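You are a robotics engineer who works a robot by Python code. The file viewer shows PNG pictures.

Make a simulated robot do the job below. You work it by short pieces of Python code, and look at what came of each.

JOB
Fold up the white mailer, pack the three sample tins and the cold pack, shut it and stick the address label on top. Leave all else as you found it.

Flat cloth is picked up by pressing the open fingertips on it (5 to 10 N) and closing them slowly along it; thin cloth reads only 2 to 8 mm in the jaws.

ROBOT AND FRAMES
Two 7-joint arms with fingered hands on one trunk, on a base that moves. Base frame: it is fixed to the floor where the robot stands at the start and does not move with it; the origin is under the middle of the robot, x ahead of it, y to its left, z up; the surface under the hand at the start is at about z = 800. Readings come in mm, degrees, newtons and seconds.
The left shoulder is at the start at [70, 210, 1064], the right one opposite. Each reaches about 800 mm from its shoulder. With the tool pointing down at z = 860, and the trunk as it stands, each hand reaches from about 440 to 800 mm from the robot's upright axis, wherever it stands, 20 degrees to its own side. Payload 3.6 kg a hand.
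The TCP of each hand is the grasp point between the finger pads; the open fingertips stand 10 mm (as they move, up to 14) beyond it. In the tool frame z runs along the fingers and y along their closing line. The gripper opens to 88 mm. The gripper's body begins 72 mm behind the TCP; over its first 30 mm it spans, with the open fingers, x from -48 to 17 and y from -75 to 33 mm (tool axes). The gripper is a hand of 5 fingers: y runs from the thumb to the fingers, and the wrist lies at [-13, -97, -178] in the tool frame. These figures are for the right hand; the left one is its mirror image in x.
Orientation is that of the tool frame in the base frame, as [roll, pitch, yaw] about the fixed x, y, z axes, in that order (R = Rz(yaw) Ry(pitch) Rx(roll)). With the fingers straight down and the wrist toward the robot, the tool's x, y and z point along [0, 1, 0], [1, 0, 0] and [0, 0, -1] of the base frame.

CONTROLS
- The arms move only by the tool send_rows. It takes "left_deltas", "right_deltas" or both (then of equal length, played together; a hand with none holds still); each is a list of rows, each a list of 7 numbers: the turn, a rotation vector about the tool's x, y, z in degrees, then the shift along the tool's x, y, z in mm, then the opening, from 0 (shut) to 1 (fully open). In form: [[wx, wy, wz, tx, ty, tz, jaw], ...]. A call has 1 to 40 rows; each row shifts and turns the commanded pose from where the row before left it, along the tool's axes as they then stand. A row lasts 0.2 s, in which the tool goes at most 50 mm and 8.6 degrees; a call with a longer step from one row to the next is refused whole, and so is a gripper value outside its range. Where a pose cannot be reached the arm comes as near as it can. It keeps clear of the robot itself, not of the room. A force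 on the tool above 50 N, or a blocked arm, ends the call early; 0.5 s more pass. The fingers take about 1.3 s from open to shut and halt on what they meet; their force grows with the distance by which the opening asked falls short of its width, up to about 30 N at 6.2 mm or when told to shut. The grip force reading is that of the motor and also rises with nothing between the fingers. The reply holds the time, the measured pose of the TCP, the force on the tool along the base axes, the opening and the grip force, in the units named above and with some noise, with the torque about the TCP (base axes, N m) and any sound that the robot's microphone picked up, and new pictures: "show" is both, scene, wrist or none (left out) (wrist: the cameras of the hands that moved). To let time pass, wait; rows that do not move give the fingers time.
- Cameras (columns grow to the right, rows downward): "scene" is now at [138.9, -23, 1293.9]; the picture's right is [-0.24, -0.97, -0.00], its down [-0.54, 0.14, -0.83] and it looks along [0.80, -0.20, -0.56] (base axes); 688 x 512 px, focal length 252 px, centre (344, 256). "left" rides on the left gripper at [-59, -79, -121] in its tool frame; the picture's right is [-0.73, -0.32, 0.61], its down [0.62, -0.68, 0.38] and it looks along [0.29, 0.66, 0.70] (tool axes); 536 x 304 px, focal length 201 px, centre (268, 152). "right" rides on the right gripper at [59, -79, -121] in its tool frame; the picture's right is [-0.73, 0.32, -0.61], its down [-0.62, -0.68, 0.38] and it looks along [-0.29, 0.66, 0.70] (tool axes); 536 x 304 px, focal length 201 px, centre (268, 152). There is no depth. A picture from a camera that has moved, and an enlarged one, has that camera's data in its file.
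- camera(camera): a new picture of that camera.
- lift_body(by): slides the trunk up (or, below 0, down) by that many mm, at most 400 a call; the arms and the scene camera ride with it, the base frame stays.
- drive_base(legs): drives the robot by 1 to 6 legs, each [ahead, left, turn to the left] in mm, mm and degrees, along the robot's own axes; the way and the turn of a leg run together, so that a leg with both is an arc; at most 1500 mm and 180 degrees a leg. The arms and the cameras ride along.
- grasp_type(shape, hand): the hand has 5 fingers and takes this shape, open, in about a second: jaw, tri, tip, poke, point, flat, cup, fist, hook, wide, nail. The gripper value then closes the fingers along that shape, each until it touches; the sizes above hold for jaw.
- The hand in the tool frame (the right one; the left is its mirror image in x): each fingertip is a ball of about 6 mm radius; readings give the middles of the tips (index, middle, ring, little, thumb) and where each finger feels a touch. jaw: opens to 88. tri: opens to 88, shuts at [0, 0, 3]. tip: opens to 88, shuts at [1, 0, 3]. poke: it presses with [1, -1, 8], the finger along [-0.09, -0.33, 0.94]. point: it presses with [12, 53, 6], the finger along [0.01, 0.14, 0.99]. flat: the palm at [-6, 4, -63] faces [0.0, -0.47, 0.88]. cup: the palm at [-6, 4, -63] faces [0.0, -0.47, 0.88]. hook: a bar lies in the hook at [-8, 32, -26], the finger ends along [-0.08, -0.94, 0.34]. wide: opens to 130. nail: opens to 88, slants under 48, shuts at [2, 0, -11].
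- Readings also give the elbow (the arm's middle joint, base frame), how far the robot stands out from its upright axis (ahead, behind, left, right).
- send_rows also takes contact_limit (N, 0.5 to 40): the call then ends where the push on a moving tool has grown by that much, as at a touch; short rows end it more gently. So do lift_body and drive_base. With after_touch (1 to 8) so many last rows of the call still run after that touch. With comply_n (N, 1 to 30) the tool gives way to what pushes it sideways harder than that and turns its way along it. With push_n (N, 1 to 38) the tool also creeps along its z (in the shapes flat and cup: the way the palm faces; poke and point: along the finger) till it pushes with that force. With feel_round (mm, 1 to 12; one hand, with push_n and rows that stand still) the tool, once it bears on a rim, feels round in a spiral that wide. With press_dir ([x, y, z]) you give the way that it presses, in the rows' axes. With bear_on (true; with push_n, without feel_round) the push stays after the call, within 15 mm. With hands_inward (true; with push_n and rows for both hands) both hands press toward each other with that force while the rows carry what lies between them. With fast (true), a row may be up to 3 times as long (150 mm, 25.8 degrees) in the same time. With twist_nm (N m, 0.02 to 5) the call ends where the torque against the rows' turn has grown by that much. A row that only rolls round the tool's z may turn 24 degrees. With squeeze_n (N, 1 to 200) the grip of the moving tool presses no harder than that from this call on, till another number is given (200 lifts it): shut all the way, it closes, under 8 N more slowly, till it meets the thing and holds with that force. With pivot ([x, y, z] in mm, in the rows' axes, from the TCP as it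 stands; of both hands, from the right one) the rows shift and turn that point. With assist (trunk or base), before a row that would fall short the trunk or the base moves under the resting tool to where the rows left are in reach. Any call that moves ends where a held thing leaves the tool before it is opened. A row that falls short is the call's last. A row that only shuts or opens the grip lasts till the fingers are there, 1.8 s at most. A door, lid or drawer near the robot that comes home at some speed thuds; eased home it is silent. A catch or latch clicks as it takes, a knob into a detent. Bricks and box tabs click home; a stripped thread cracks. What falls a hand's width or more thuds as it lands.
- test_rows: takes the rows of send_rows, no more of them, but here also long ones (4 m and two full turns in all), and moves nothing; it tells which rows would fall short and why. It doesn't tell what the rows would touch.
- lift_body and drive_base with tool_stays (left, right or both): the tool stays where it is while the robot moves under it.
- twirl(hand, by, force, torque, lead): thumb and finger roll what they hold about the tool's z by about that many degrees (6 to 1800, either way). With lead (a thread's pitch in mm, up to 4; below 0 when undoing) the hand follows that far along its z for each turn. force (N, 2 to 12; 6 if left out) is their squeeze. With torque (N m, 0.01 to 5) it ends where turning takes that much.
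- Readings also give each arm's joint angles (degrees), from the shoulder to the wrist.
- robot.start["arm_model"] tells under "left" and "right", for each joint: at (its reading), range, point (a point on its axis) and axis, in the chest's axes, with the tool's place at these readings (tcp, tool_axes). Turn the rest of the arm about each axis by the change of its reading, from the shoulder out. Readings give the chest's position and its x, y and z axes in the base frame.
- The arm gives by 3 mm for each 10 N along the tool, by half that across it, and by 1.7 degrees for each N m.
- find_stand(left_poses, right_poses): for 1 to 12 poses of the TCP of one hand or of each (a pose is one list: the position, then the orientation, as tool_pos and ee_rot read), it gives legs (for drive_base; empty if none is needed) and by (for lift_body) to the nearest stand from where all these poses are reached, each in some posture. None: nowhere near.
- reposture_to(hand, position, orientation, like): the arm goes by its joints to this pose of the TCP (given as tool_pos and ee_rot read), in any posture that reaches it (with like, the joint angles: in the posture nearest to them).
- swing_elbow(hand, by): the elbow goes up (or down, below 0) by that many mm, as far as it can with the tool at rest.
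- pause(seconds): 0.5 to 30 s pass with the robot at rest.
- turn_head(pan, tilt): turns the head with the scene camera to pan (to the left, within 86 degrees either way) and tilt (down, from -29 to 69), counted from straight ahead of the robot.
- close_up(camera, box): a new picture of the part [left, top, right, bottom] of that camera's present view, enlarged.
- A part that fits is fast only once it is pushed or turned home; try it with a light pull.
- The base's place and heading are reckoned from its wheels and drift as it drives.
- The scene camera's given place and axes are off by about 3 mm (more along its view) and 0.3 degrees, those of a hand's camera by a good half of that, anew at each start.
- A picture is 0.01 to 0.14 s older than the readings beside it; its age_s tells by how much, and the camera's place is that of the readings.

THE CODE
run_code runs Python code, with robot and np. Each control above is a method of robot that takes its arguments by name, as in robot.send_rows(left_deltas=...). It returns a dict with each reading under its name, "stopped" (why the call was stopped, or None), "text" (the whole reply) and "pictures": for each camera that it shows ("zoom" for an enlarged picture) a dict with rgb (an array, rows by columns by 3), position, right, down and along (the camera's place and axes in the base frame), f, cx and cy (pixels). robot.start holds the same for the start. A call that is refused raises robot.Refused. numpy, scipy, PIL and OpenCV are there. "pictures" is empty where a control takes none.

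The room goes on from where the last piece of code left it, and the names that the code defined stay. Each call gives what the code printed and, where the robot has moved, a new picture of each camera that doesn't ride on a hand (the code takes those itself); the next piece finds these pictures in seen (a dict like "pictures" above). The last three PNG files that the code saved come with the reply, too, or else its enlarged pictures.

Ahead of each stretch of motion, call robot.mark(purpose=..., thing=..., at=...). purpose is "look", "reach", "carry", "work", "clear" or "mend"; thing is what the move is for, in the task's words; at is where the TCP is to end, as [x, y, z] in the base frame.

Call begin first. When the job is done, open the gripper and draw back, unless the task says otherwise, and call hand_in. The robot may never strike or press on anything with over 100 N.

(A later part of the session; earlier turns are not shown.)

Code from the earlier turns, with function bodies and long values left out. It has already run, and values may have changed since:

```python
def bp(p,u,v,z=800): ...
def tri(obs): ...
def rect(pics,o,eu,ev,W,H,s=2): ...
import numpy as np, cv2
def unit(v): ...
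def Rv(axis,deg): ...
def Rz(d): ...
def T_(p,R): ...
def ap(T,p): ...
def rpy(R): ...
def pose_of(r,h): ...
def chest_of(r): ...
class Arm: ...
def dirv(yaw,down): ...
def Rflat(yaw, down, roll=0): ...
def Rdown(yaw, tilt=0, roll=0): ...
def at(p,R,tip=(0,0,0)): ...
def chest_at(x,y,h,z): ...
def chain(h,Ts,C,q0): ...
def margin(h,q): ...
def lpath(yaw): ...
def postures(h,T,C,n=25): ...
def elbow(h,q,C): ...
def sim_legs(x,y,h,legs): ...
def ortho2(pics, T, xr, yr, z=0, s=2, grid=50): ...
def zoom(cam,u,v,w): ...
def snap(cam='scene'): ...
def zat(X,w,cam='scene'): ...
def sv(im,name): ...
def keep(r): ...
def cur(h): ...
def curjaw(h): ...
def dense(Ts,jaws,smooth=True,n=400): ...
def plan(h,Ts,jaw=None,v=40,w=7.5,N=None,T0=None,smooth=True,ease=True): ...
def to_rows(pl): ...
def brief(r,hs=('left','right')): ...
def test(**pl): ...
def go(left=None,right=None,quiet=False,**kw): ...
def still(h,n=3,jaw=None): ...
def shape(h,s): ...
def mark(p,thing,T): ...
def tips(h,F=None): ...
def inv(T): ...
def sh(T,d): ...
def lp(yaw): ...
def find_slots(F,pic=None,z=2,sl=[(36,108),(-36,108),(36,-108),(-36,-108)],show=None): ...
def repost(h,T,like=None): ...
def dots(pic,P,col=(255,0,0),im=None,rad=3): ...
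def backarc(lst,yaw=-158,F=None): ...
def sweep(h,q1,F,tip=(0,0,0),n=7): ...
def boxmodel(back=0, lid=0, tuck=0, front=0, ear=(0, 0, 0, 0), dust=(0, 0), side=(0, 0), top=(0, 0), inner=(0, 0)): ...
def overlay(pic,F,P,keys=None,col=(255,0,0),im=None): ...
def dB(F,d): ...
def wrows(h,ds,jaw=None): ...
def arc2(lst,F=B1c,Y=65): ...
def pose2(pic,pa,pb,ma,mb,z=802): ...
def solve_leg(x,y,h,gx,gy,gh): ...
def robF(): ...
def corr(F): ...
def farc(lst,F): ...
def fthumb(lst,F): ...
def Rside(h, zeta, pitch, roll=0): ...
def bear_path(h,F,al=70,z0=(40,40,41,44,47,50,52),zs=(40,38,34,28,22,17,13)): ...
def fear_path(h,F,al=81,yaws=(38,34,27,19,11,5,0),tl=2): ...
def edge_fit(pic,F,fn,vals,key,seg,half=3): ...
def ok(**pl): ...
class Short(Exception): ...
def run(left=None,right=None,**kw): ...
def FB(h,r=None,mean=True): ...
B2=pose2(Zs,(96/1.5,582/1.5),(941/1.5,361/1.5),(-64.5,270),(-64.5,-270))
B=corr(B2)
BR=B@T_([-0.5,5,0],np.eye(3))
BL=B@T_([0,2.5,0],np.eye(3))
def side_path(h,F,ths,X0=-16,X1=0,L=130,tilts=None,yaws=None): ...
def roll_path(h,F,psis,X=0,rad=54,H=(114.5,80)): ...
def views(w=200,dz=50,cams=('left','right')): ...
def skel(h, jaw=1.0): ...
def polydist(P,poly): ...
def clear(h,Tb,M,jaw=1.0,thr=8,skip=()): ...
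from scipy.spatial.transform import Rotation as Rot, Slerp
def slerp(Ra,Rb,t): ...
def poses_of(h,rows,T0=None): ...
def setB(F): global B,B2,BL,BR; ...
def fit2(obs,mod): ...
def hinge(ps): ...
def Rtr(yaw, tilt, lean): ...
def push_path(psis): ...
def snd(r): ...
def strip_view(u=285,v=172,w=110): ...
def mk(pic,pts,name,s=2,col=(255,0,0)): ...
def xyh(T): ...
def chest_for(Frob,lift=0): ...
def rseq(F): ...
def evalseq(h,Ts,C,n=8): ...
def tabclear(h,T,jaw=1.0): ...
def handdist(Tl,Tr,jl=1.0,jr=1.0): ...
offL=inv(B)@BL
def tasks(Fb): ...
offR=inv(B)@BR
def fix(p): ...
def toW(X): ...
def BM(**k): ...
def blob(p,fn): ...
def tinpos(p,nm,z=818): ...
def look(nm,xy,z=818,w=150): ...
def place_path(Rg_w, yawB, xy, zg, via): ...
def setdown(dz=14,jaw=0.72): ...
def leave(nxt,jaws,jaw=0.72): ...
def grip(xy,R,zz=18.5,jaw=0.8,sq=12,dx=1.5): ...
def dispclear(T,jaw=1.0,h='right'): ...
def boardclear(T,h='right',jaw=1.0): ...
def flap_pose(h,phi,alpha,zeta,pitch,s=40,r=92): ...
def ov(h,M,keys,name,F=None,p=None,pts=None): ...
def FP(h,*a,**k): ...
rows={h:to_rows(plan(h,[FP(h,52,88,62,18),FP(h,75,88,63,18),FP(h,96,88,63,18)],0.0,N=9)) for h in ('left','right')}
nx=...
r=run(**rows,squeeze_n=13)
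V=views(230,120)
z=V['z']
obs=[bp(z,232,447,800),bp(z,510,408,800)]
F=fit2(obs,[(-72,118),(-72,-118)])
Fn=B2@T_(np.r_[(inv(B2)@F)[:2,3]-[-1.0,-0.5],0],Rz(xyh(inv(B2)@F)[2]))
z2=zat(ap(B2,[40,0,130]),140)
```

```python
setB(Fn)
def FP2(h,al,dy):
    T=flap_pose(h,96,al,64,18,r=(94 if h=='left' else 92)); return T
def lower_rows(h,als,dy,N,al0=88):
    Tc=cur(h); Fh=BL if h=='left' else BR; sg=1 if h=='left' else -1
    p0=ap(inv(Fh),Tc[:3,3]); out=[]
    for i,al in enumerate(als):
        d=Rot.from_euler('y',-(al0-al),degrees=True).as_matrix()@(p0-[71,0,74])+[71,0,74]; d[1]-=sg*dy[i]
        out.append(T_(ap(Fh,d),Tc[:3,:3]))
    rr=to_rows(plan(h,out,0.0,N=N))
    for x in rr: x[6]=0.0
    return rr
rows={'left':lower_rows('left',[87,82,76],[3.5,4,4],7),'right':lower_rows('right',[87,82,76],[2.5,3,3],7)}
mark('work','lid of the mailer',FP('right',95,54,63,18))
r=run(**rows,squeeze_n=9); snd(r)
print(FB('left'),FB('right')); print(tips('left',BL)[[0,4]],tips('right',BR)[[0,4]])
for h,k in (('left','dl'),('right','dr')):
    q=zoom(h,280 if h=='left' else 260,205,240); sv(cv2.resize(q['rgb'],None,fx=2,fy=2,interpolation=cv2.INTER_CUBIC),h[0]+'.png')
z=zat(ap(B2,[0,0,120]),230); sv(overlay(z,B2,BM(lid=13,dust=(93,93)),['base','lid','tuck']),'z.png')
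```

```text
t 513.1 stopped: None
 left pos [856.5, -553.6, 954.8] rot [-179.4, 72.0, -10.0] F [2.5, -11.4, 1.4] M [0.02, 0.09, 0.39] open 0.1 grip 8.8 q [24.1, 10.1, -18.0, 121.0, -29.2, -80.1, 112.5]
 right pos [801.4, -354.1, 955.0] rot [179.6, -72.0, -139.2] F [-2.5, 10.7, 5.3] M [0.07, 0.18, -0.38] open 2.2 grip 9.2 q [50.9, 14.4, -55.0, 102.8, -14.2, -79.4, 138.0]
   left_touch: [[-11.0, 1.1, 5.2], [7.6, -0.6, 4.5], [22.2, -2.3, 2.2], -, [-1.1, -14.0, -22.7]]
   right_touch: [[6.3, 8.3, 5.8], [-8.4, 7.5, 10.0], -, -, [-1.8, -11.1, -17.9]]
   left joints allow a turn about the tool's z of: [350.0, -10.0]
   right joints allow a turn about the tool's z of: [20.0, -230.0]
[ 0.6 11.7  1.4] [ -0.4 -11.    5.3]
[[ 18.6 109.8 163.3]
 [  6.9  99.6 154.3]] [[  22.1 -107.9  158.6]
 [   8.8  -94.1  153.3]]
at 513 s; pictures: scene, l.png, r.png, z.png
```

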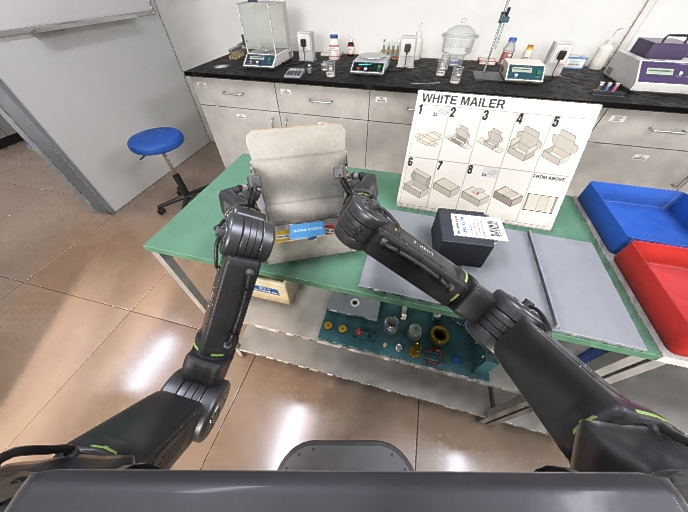

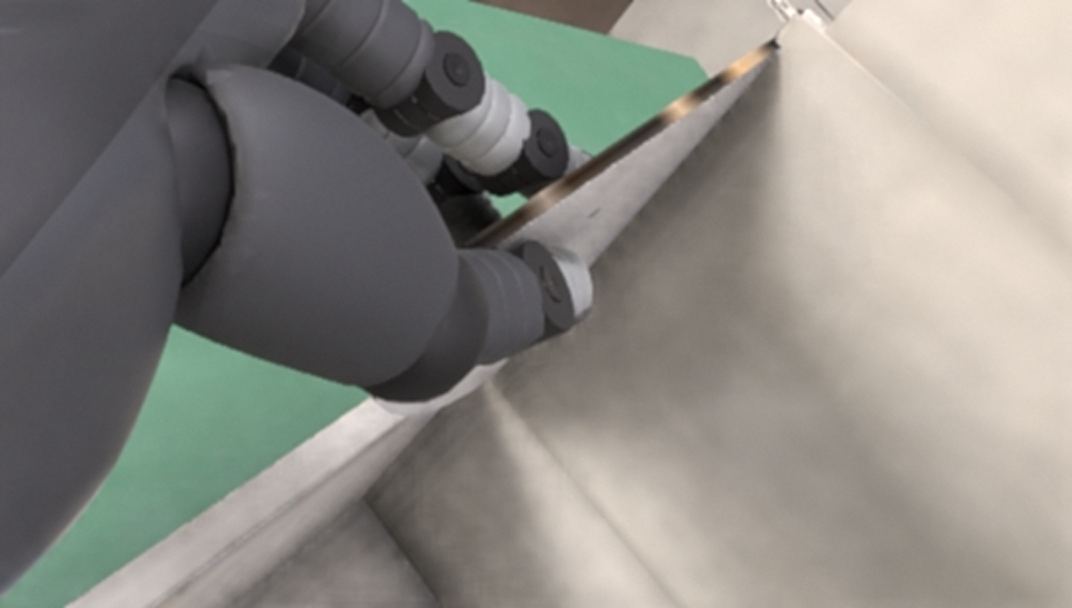

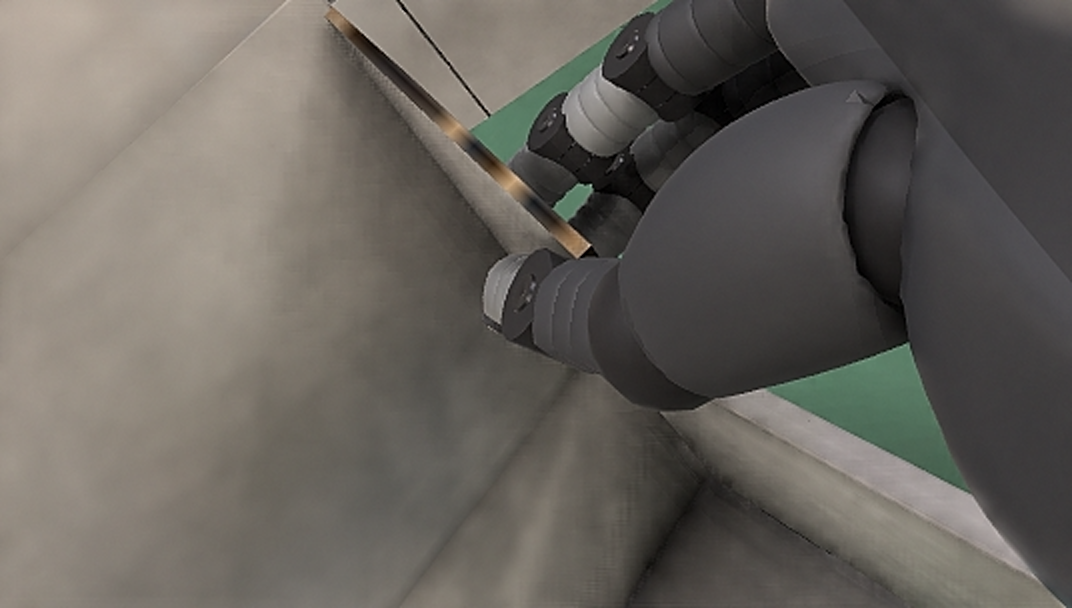

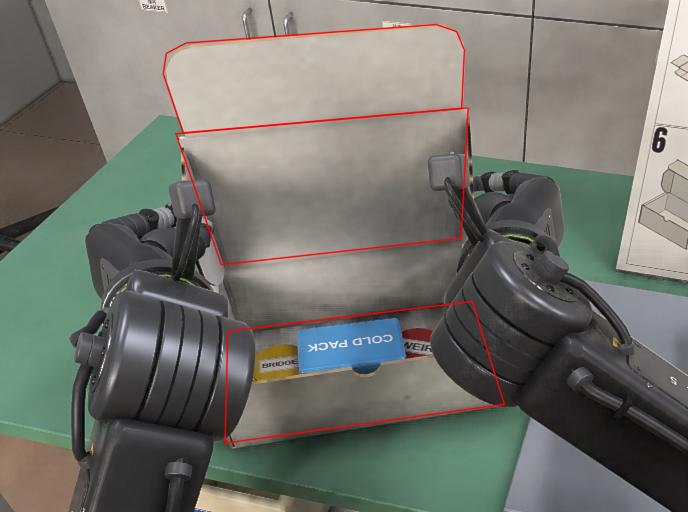

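```python
rows={'left':lower_rows('left',[74,69,63],[2.5,3.5,3.5],7,al0=77),'right':lower_rows('right',[74,69,63],[0,0,0],7,al0=77)}
r=run(**rows); snd(r)
print(FB('left'),FB('right')); print(tips('left',BL)[[0,3,4]],tips('right',BR)[[0,3,4]])
for h,k in (('left','dl'),('right','dr')):
    q=zoom(h,280 if h=='left' else 260,205,260); sv(cv2.resize(q['rgb'],None,fx=2,fy=2,interpolation=cv2.INTER_CUBIC),h[0]+'.png')
z=zat(ap(B2,[0,0,120]),230); sv(overlay(z,B2,BM(lid=27,dust=(93,93)),['base','lid','tuck']),'z.png')
```

```text
t 515.2 stopped: None
 left pos [874.2, -545.8, 941.3] rot [179.8, 72.5, -10.5] F [5.1, -12.0, 7.0] M [0.03, 0.35, 0.45] open 0.1 grip 9.4 q [19.7, 10.0, -19.4, 123.8, -32.3, -79.1, 114.3]
 right pos [818.5, -350.7, 936.5] rot [-179.9, -71.9, -139.6] F [-4.1, 8.8, 3.1] M [0.05, 0.11, -0.33] open 5.1 grip 9.1 q [42.0, 11.6, -49.2, 106.2, -20.2, -77.8, 132.3]
   left_touch: [[-12.8, 2.8, 5.7], [8.8, 0.9, 6.4], [21.6, -1.8, 2.1], -, [-0.5, -14.1, -21.6]]
   right_touch: [[8.3, 10.0, 7.0], [-6.4, 7.4, 10.1], -, -, [0.8, -10.8, -17.7]]
   left joints allow a turn about the tool's z of: [350.0, -10.0]
   right joints allow a turn about the tool's z of: [20.0, -230.0]
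[-1.8 12.9  7. ] [ 1.7 -9.6  3.1]
[[ -0.5 107.8 151.3]
 [-24.2 120.8 109.7]
 [-10.6  96.4 140.8]] [[   4.  -108.9  141.5]
 [ -21.3 -114.4  105.6]
 [  -7.   -92.5  137.2]]
at 515 s; pictures: scene, l.png, r.png, z.png
```

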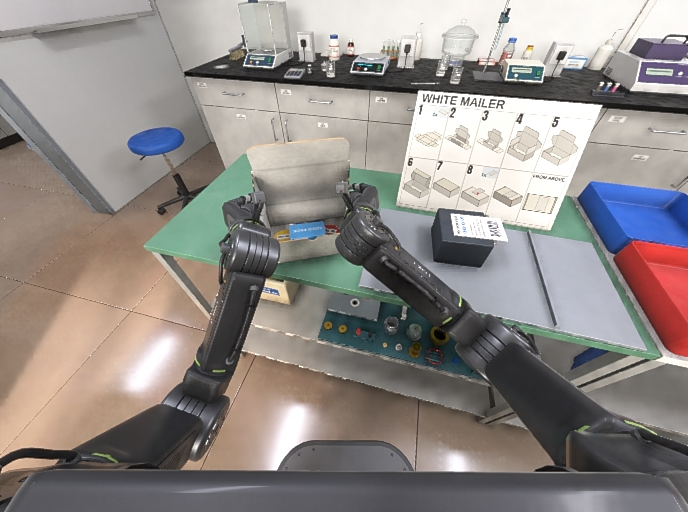

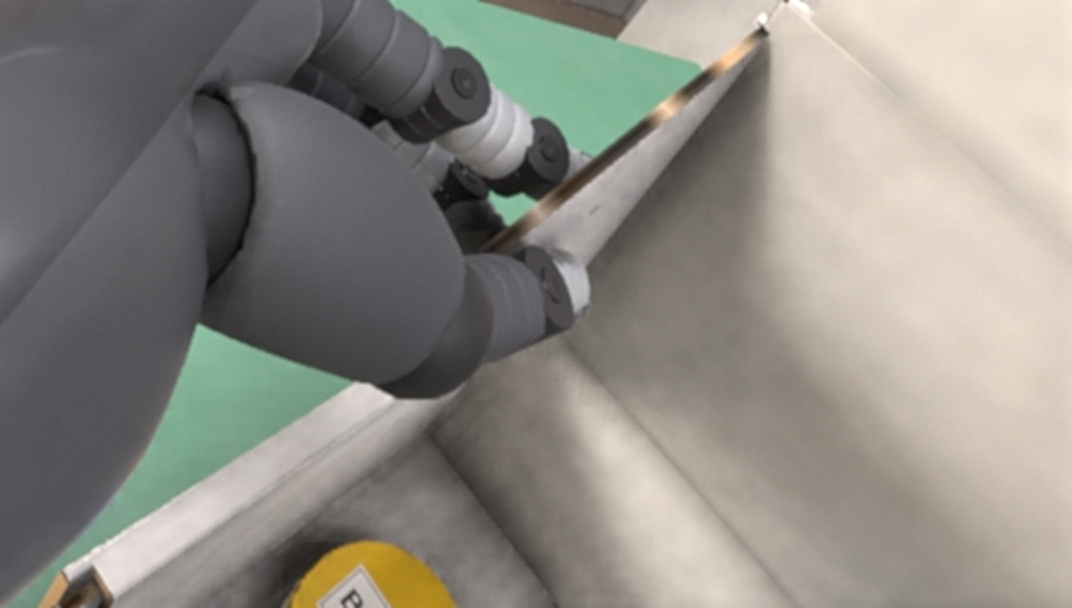

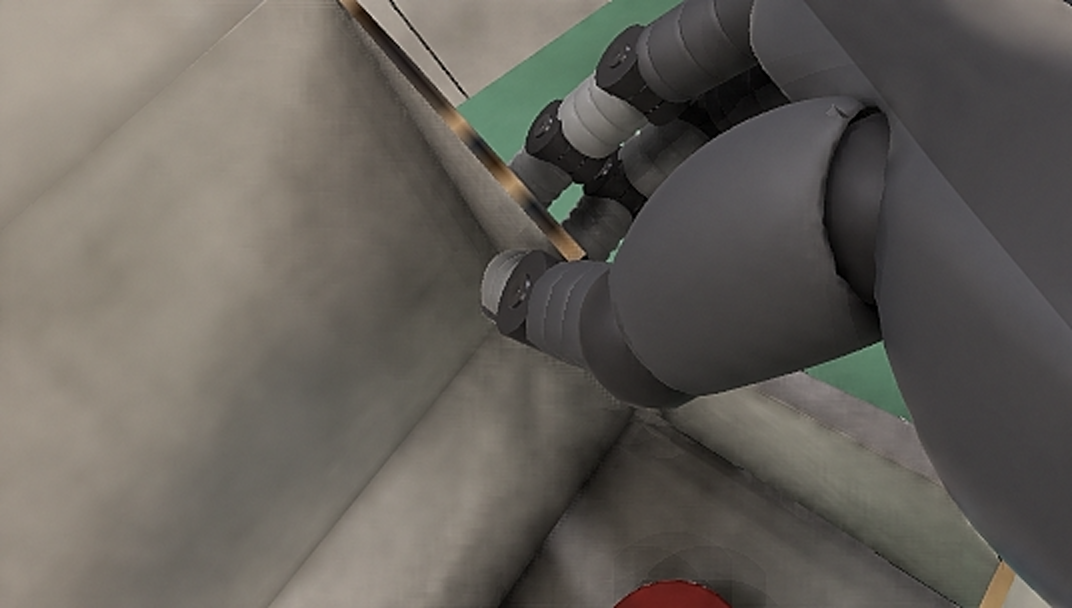

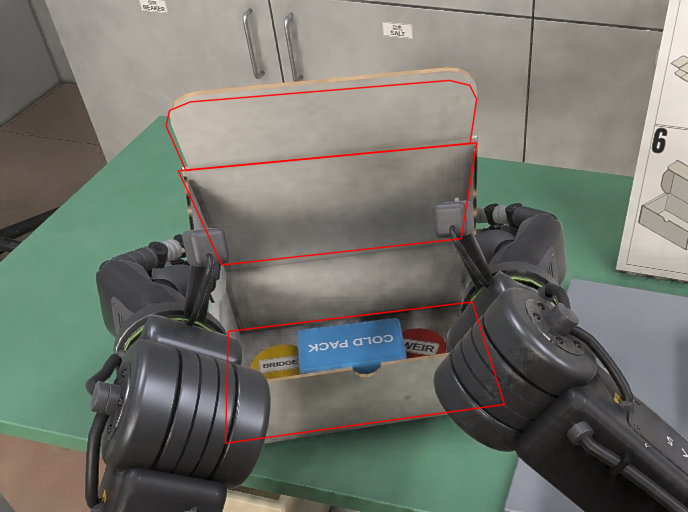

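```python
def lower_rows2(h,dal,dy,N,rot):
    Tc=cur(h); Fh=BL if h=='left' else BR; sg=1 if h=='left' else -1; Tb=inv(Fh)@Tc; out=[]
    for f in (0.5,1):
        d=Rot.from_euler('y',-dal*f,degrees=True).as_matrix()@(Tb[:3,3]-[71,0,74])+[71,0,74]; d[1]-=sg*dy*f
        out.append(Fh@T_(d,Rot.from_euler('y',-rot*f,degrees=True).as_matrix()@Tb[:3,:3]))
    rr=to_rows(plan(h,out,0.0,N=N))
    for x in rr: x[6]=0.0
    return rr
rows={'left':lower_rows2('left',9,0,5,6),'right':lower_rows2('right',9,0,5,6)}
r=run(**rows); snd(r)
print(FB('left'),FB('right')); print(tips('left',BL)[[0,3,4]],tips('right',BR)[[0,3,4]])
for h,k in (('left','dl'),('right','dr')):
    q=zoom(h,280 if h=='left' else 260,205,260); sv(cv2.resize(q['rgb'],None,fx=2,fy=2,interpolation=cv2.INTER_CUBIC),h[0]+'.png')
z=zat(ap(B2,[0,0,100]),170); sv(overlay(z,B2,BM(lid=35,dust=(93,93)),['base','lid','tuck']),'z.png')
```

```text
t 516.8 stopped: None
 left pos [883.4, -541.9, 928.8] rot [167.3, 77.4, -22.7] F [4.4, -10.7, 6.0] M [0.02, 0.28, 0.41] open 0.1 grip 8.6 q [14.2, 11.8, -21.3, 124.0, -39.1, -71.3, 121.6]
 right pos [828.3, -349.0, 924.7] rot [170.4, -77.1, -130.4] F [-3.3, 8.2, 2.2] M [-0.03, 0.08, -0.35] open 4.4 grip 8.9 q [36.9, 12.6, -50.0, 107.2, -28.9, -72.0, 137.1]
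   left_touch: [[-13.0, 3.5, 5.5], [8.3, 0.5, 5.0], [21.9, -1.8, 2.5], -, [-1.1, -13.8, -22.1]]
   right_touch: [[8.3, 9.5, 7.6], [-6.1, 7.0, 9.7], -, -, [-0.6, -12.3, -17.2]]
   left joints allow a turn about the tool's z of: [170.0, -20.0]
   right joints allow a turn about the tool's z of: [30.0, -230.0]
[-1.4 11.5  6. ] [ 1.  -8.8  2.2]
[[-10.2 105.5 139.4]
 [-30.8 119.6  95.9]
 [-21.3  94.8 130.1]] [[  -5.3 -107.3  130.5]
 [ -28.1 -113.2   92.4]
 [ -17.   -91.6  125.3]]
at 517 s; pictures: scene, l.png, r.png, z.png
```

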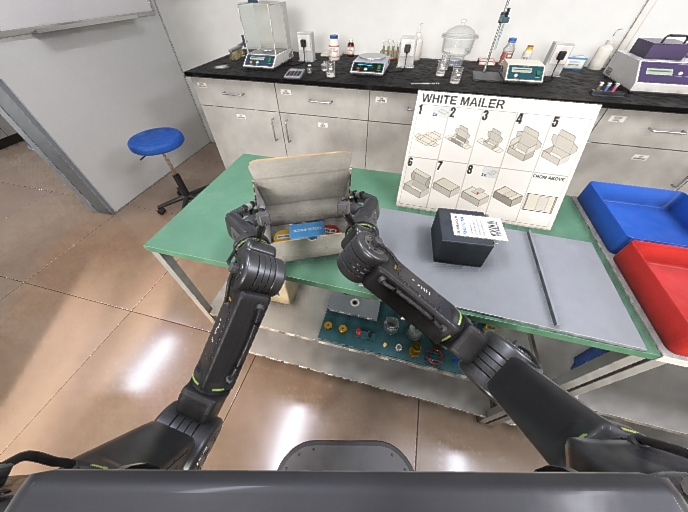

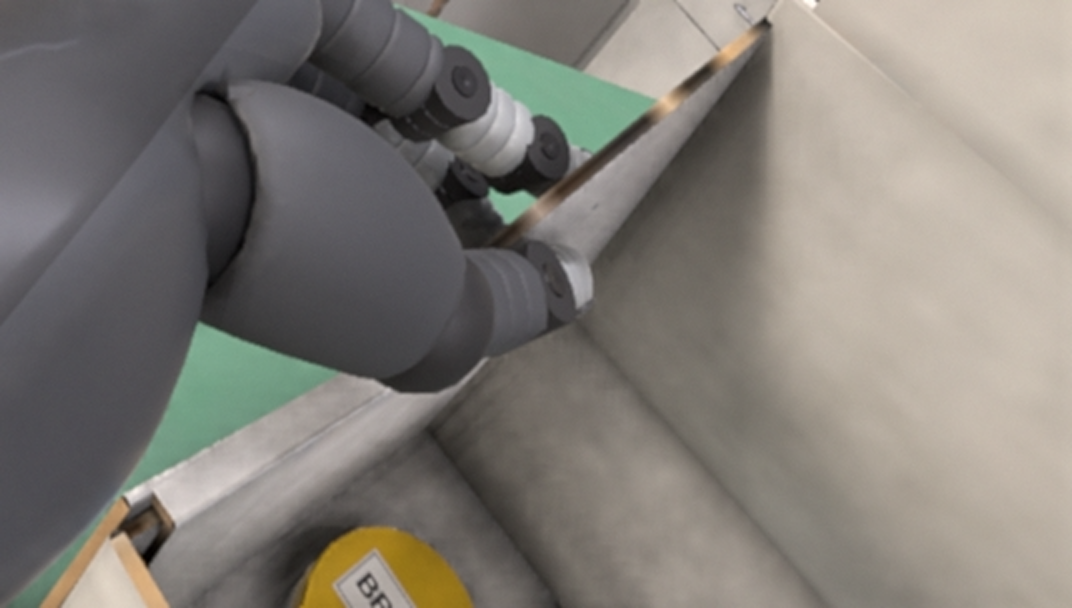

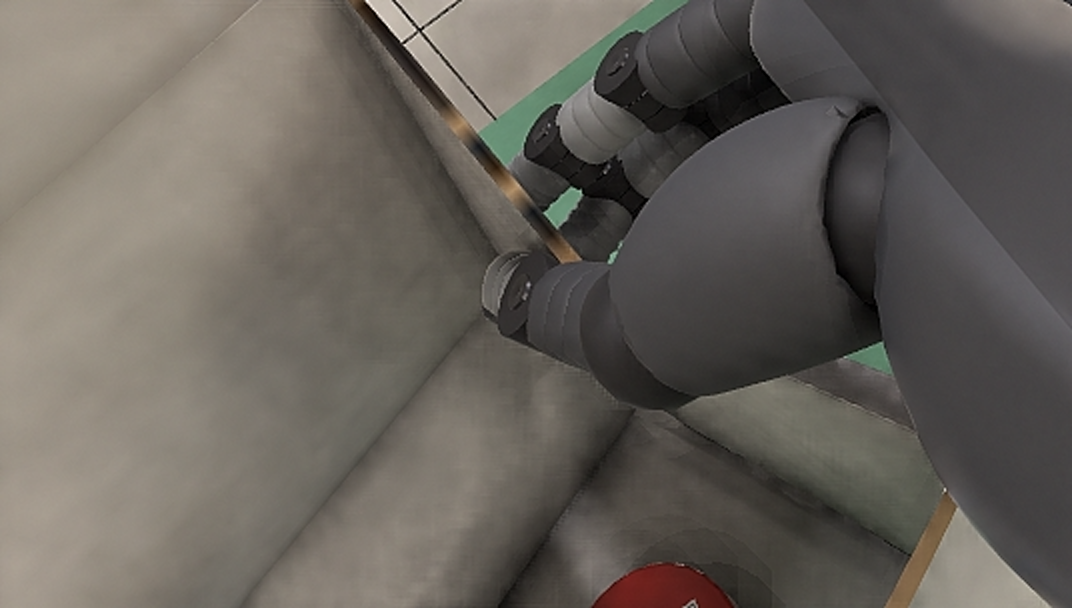

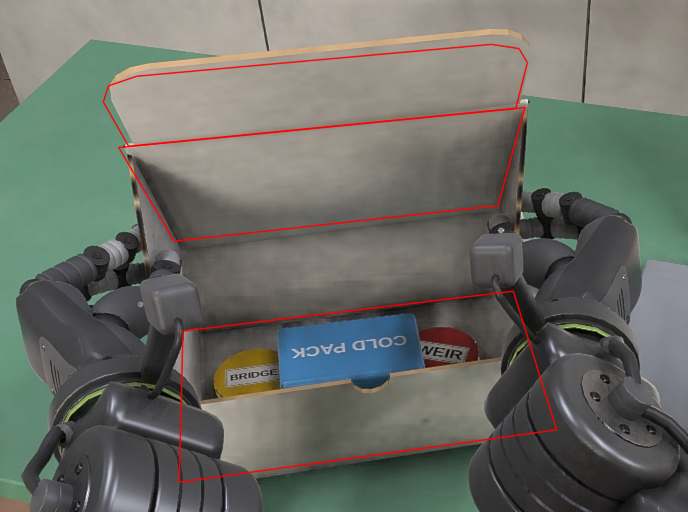

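```python
THB=np.array([0,-50,1.])
Tb=inv(BR)@cur('right'); R0=Tb[:3,:3]; p0=Tb[:3,3]+[0,-4,1]; RTK=Rdown(25,15)
Tp=at([-12,0,238],RTK,THB)
RW=[T_(p0+[-28,-5,6],R0),T_(p0+[-58,-22,16],R0),T_([-60,-175,185],slerp(R0,RTK,0.35)),T_([5,-175,243],slerp(R0,RTK,0.8)),T_(Tp[:3,3]+[8,-95,8],RTK),Tp]
T0=BR@T_(p0,R0)
pre_r=wrows('right',[dB(B,[0,-2,0.5])]*2,0.0)+still('right',1,0.0)+still('right',1,0.33)
pre_l=wrows('left',[dB(B,[0,2.2,1])]*2,0.0)+still('left',2,0.0)
rr=to_rows(plan('right',[BR@T for T in RW],[0.33,0.35,0.7,1,1,1],v=34,T0=T0))
for x in rr: x[6]=max(x[6],0.33)
M=BM(lid=33,dust=(90,90))
for T,x in zip(poses_of('right',rr,T0),rr): print(np.round((inv(BR)@T)[:3,3]),round(x[6],2),clear('right',inv(BR)@T,M,x[6],thr=12),handdist(cur('left'),T,0.05,x[6]),boardclear(T)[1])
print(ok(right=pre_r+rr,left=pre_l))
```

```text
[ -25. -104.  127.] 0.33 ['dr/ix:7'] 89 185
[ -41. -107.  131.] 0.33 ['dr/ix:10'] 94 195
[ -68. -119.  138.] 0.34 [] 110 210
[ -76. -141.  152.] 0.44 [] 143 211
[ -74. -153.  160.] 0.51 [] 168 208
[ -71. -162.  167.] 0.56 [] 184 206
[ -67. -169.  174.] 0.62 [] 194 203
[ -62. -174.  182.] 0.67 [] 201 201
[ -55. -176.  191.] 0.73 [] 206 199
[ -45. -178.  200.] 0.77 [] 211 195
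[ -34. -179.  210.] 0.82 [] 217 191
[ -23. -180.  219.] 0.86 [] 222 186
[ -11. -180.  228.] 0.9 [] 228 183
[  -1. -178.  237.] 0.95 [] 233 181
[   6. -173.  244.] 1.0 [] 234 185
[  14. -155.  251.] 1.0 [] 224 197
[  25. -124.  256.] 1.0 [] 206 219
[ 34. -93. 259.] 1.0 [] 188 244
[ 42. -61. 260.] 1.0 [] 170 270
[ 42. -28. 258.] 1.0 [] 150 298
[ 36.   4. 255.] 1.0 [] 131 328
[ 32.  20. 252.] 1.0 ['tuck/th:8'] 122 343
True
at 517 s; pictures: scene
```

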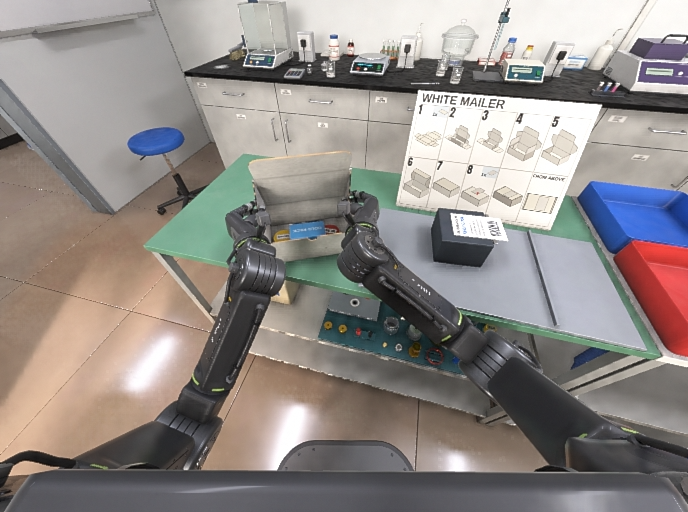

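```python
mark('clear','right dust flap of the mailer',BR@RW[1])
r=run(right=pre_r,left=pre_l,squeeze_n=3); snd(r); print(FB('left'),FB('right'))
Tp=at([-5,0,240],RTK,THB); RW[-1]=Tp; RW[-2]=T_(Tp[:3,3]+[8,-95,8],RTK)
rr=to_rows(plan('right',[BR@T for T in RW],[0.33,0.35,0.7,1,1,1],v=34))
for x in rr: x[6]=max(x[6],0.33)
mark('reach','tuck flap of the mailer',BR@Tp)
r=run(right=rr,squeeze_n=200); snd(r); print(FB('left'),FB('right'))
V=views(230,120)
```

```text
t 519.3 stopped: None
 left pos [882.4, -543.1, 926.6] rot [167.5, 76.8, -22.9] F [0.8, -4.1, 2.6] M [-0.02, 0.04, 0.1] open 1.5 grip 3.2 q [14.2, 12.4, -20.8, 124.6, -37.5, -71.5, 120.5]
 right pos [827.0, -347.8, 923.8] rot [170.6, -77.0, -129.6] F [0.4, 1.9, -0.5] M [0.0, -0.02, -0.02] open 28.4 grip 0.0 q [36.8, 13.3, -49.7, 107.6, -27.7, -71.2, 136.6]
   left_mean force: [0.24, -3.61, 3.6]
   left_touch: [[-5.8, 1.0, 6.1], -, [22.6, -3.3, 3.3], -, [-0.4, -15.1, -23.1]]
   right_mean force: [0.17, 2.14, 0.65]
   right_touch: [[4.7, 17.0, 5.0], -, -, -, -]
   left joints allow a turn about the tool's z of: [170.0, -20.0]
   right joints allow a turn about the tool's z of: [30.0, -230.0]
[0.7 3.5 3.6] [-0.7 -2.   0.7]
t 524.9 stopped: None
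 right pos [808.4, -478.6, 1054.0] rot [165.0, 0.2, -49.6] F [0.2, 0.3, -0.5] M [0.0, 0.01, 0.0] open 81.8 grip 0.0 q [92.4, 0.9, -64.3, 63.2, 58.7, -66.1, 24.7]
   left_touch: [[-5.9, -1.2, 5.2], -, -, -, [0.5, -7.4, 0.2]]
   right joints allow a turn about the tool's z of: [70.0, -50.0]
[0.4 0.2 1.7] [-0.3 -0.2 -0.5]
at 526 s; pictures: scene, z.png, l.png, r.png
```

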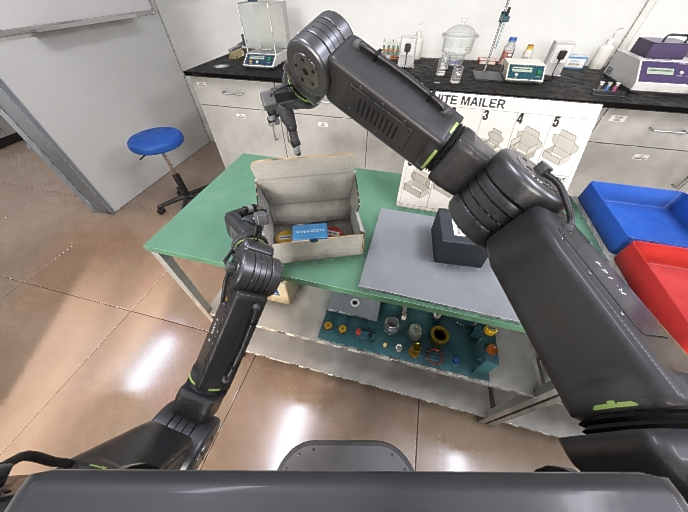

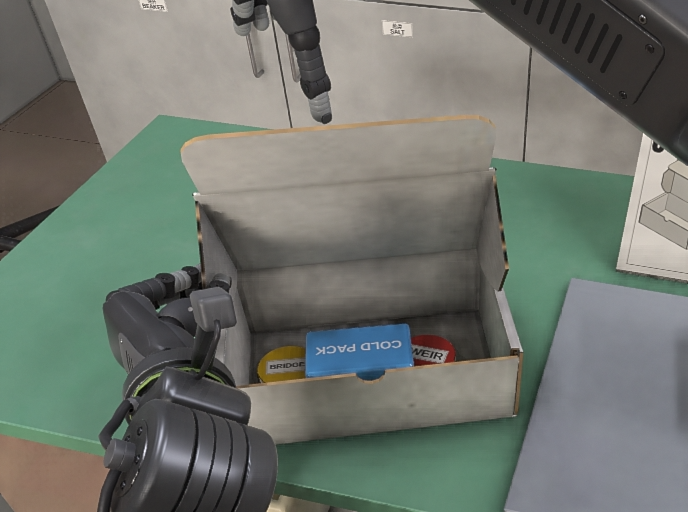

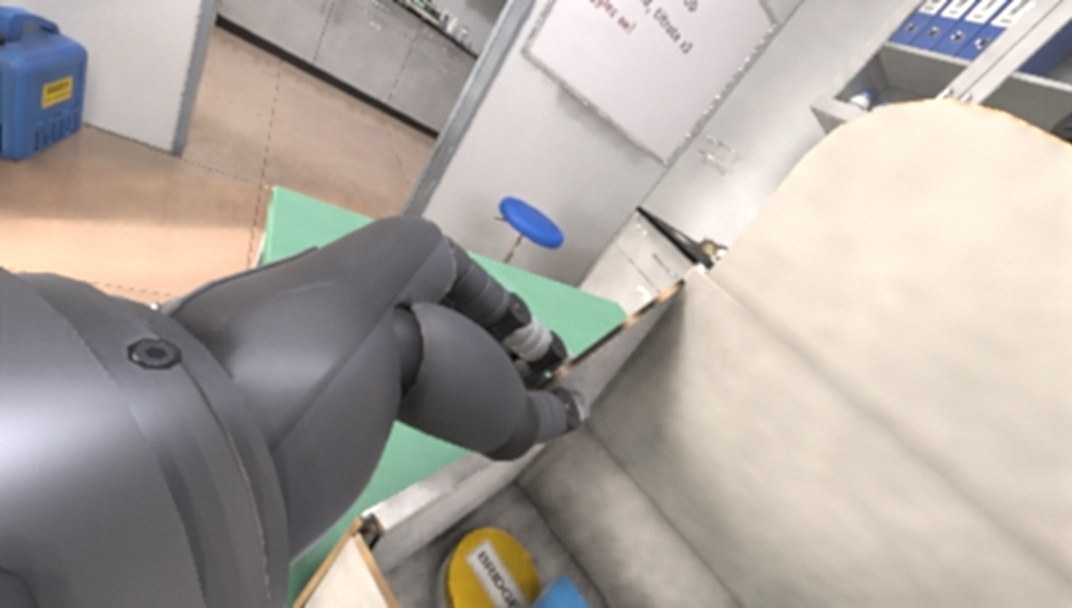

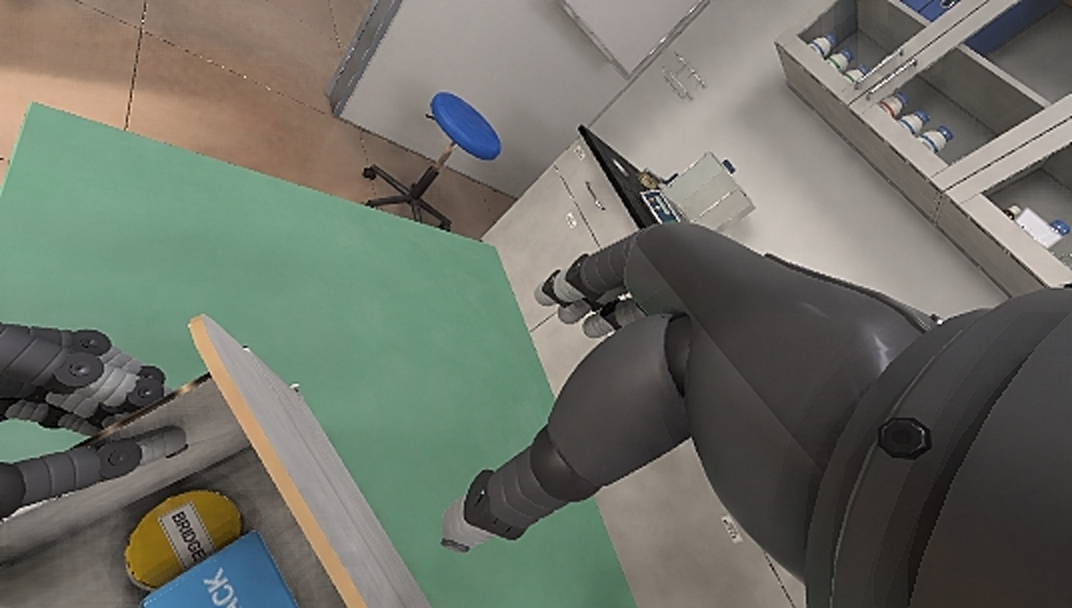

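```python
z=V['z']
obs=[bp(z,517,415,800),bp(z,279,443,800),bp(z,521,350,876),bp(z,476,310,802)]
print([np.round(ap(inv(B2),o),1) for o in obs])
a,b=ap(inv(B2),obs[0]),ap(inv(B2),obs[1]); yaw=np.degrees(np.arctan2(-(b[0]-a[0]),b[1]-a[1])); print(yaw)
Fn=B2@T_(np.r_[a[:2]-Rz(yaw)[:2,:2]@[-72.5,-119],0],Rz(yaw)); print(xyh(inv(B2)@Fn)); setB(Fn)
M=BM(lid=34,tuck=-2,dust=(88,86))
sv(overlay(z,B2,M,['base','front','sr','lid','tuck','dr','dl']),'z.png')
ov('left',M,['dl','lid','tuck','sl','il','front'],'l.png',p=V['left']); ov('right',M,['dl','lid','tuck','sl'],'r.png',p=V['right'])
print(tips('right',BR)[4],tips('left',BL)[[0,4]])
```

```text
[array([ -82.3, -125.1,    0. ]), array([-76.3,  73.8,   0. ]), array([ -83.5, -123.6,   76. ]), array([  56.4, -117.9,    2. ])]
-1.7443620068829047
[-6.3 -8.4 -1.7]
[ -1.2   7.8 239.8] [[-11.  112.2 131.3]
 [-19.7  99.1 125.9]]
at 526 s; pictures: z.png, l.png, r.png
```

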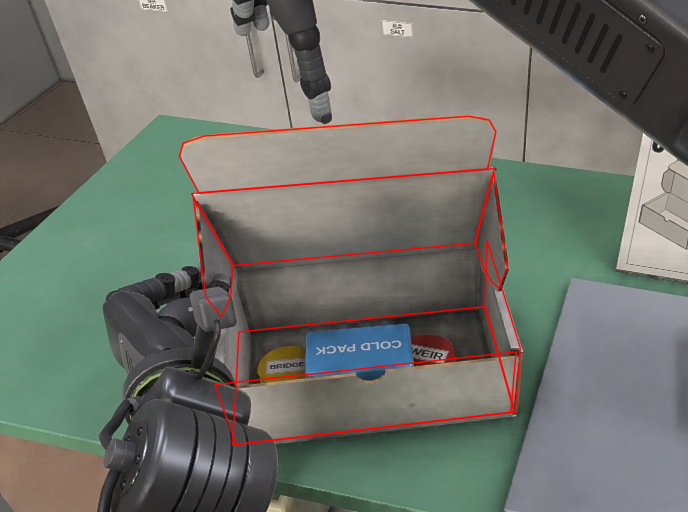

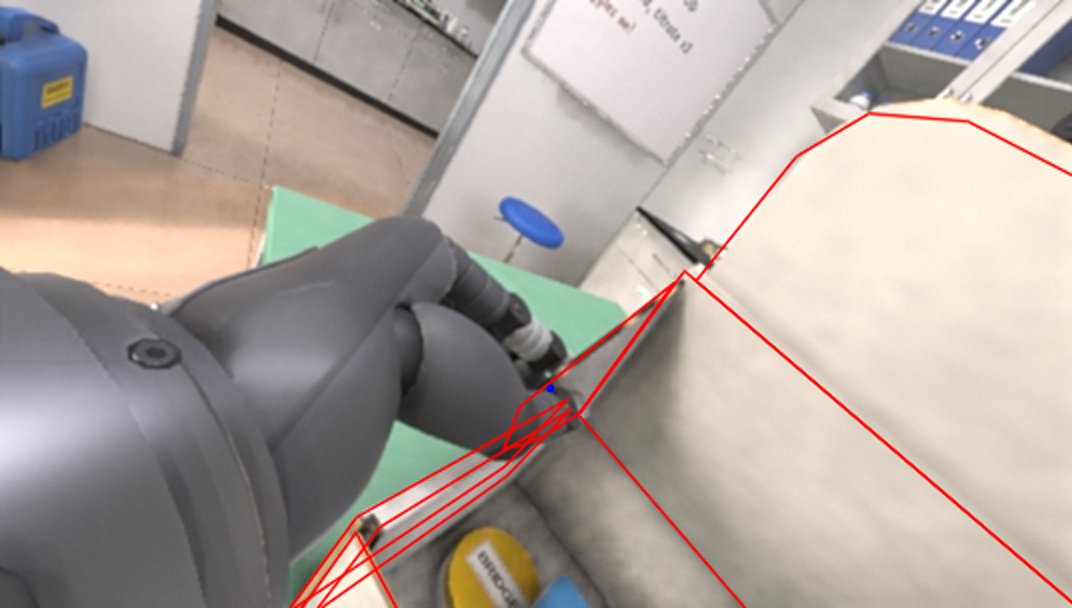

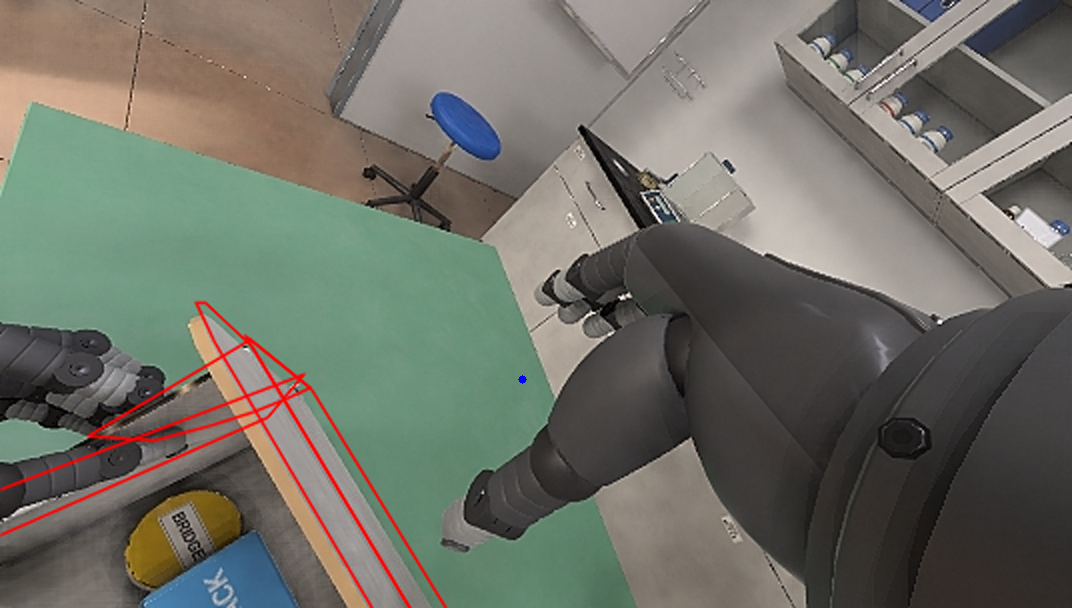

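```python
RLH=Rtr(3.9,0,-14); MID=np.array([-2.5,0,2.5])
Th=at([0,114,96],RLH,MID); print(np.round(ap(Th,[[0,-37,2],[-5,37,3],[9,37,3]]),1))
Tb=inv(BL)@cur('left'); R0=Tb[:3,:3]; p0=Tb[:3,3]
LW=[T_(p0+[-28,5,6],R0),T_(p0+[-58,24,14],R0),T_([-65,165,140],slerp(R0,RLH,0.35)),T_([-25,158,125],slerp(R0,RLH,0.75)),T_(Th[:3,3]+[0,14,14],RLH),Th]
lr=to_rows(plan('left',[BL@T for T in LW],[0.33,0.35,0.55,0.7,0.7,0.7],v=30))
for x in lr: x[6]=max(x[6],0.33)
Tp=at([-23,0,236],RTK,THB)
rr=to_rows(plan('right',[BR@Tp],1.0,N=3))
M=BM(lid=34,dust=(88,88))
for T,x in zip(poses_of('left',lr),lr): print(np.round((inv(BL)@T)[:3,3]),round(x[6],2),clear('left',inv(BL)@T,M,x[6],thr=10),handdist(T,BR@Tp,x[6],1))
lr=still('left',2,0.0)+still('left',1,0.33)+lr
mark('reach','top of the left wall of the mailer',BL@Th)
r=run(left=lr,right=rr,squeeze_n=None) if False else run(left=lr,right=rr); snd(r); print(FB('left'),FB('right'))
V=views(230,120)
```

```text
[[-37.1 114.1  96.5]
 [ 37.1 113.9  95.5]
 [ 36.1 127.5  92.1]]
[-24. 112. 129.] 0.33 ['dl/th:6'] 118
[-40. 115. 132.] 0.33 ['dl/th:7'] 122
[-62. 124. 138.] 0.34 [] 132
[-72. 142. 141.] 0.39 [] 141
[-69. 151. 141.] 0.44 [] 140
[-68. 158. 141.] 0.48 [] 139
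[-66. 163. 140.] 0.51 [] 138
[-65. 165. 140.] 0.55 [] 136
[-60. 165. 138.] 0.59 [] 131
[-52. 164. 135.] 0.62 [] 125
[-42. 162. 132.] 0.65 [] 118
[-32. 160. 128.] 0.68 [] 111
[-22. 157. 124.] 0.7 [] 105
[-14. 152. 121.] 0.7 [] 98
[ -7. 144. 118.] 0.7 [] 92
[  0. 127. 108.] 0.7 ['dl/ix:9'] 79
[ -0. 117.  98.] 0.7 ['lid/ix:5', 'dl/ix:-0'] 72
t 531.8 stopped: None
 left pos [868.0, -553.5, 896.6] rot [-178.8, 14.1, -72.8] F [0.5, 0.2, 0.4] M [-0.01, 0.02, 0.01] open 61.1 grip 0.0 q [73.1, 52.1, -67.0, 105.1, 55.5, -74.0, 68.4]
 right pos [825.6, -463.6, 1049.1] rot [165.2, 0.0, -51.6] F [-1.0, 1.1, 1.4] M [0.05, -0.01, 0.02] open 77.2 grip 0.1 q [93.1, 6.3, -68.4, 73.4, 58.8, -67.5, 33.2]
   left_touch: [[-10.0, 35.7, 6.2], -, -, -, -]
   right_touch: [-, -, -, -, [4.0, -50.8, 0.8]]
   left joints allow a turn about the tool's z of: [110.0, -90.0]
   right joints allow a turn about the tool's z of: [70.0, -60.0]
[-0.5 -0.1  0.4] [ 0.7 -1.3  1.4]
at 533 s; pictures: scene, z.png, l.png, r.png
```

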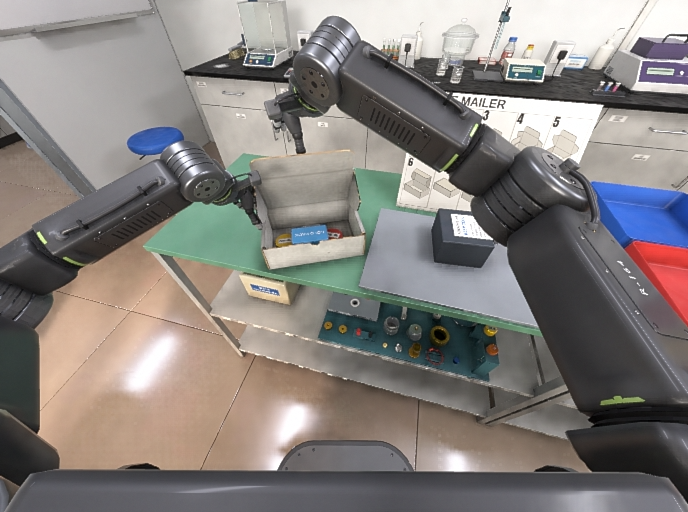

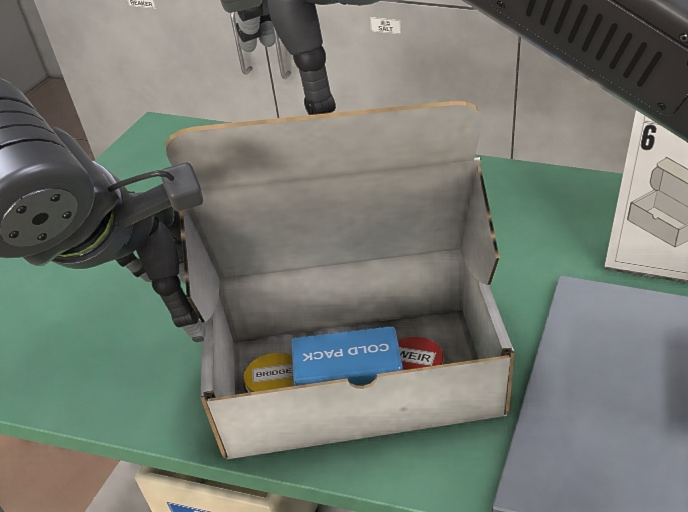

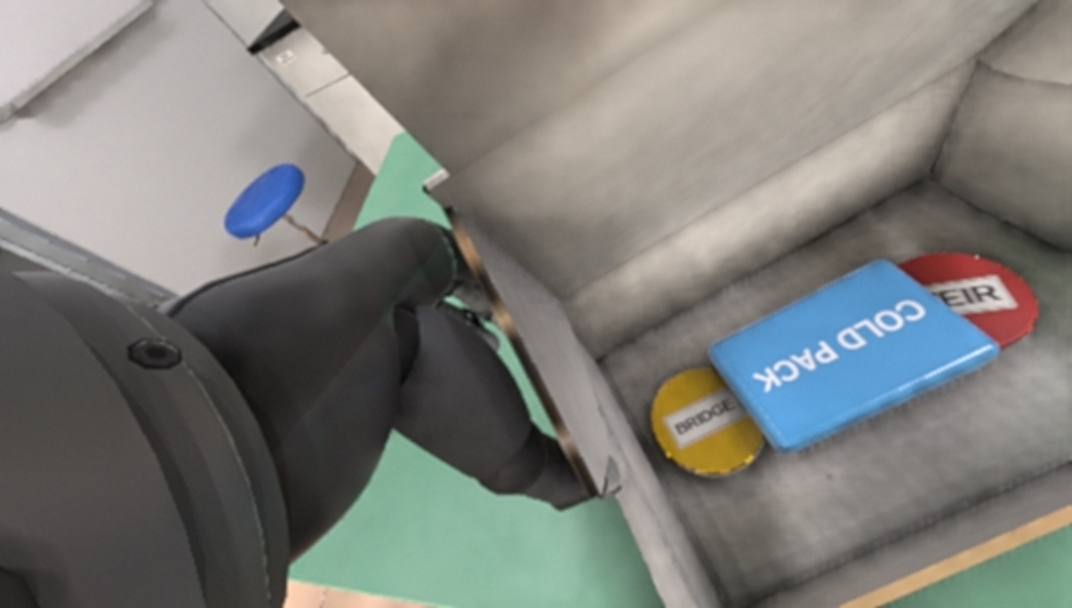

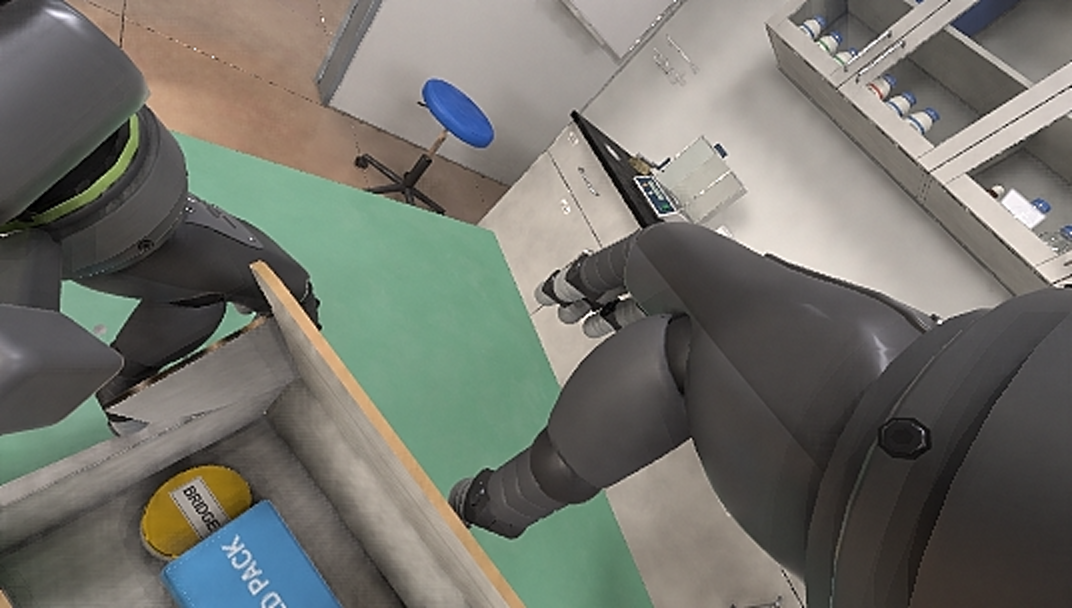

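```python
z=V['z']
obs=[bp(z,508,414,800),bp(z,226,459,800)]
F=fit2(obs,[(-72.5,-119),(-72.5,119)]); print(xyh(inv(B2)@F)); setB(F)
zr_=zat(ap(B2,[50,-108,90]),50); zl_=zat(ap(B2,[50,108,90]),50)
sv(np.hstack([zl_['rgb'],zr_['rgb']]),'z.png')
q=zoom('left',285,200,130); sv(cv2.resize(q['rgb'],None,fx=2,fy=2,interpolation=cv2.INTER_CUBIC),'l.png')
M=BM(lid=27,tuck=0,dust=(82,82))
sv(overlay(z,B2,M,['base','front','sr','lid','tuck','dr','dl']),'o.png')
print(tips('right',BR)[4],tips('left',BL)[[0,4]])
```

```text
res [[0.6, -1.9], [-0.6, 1.9]]
[-8.  -0.   3.1]
[ -8.3   3.4 235.9] [[ 51.4 113.5  93.8]
 [-21.4 117.1  94.4]]
at 537 s; pictures: z.png, l.png, o.png
```

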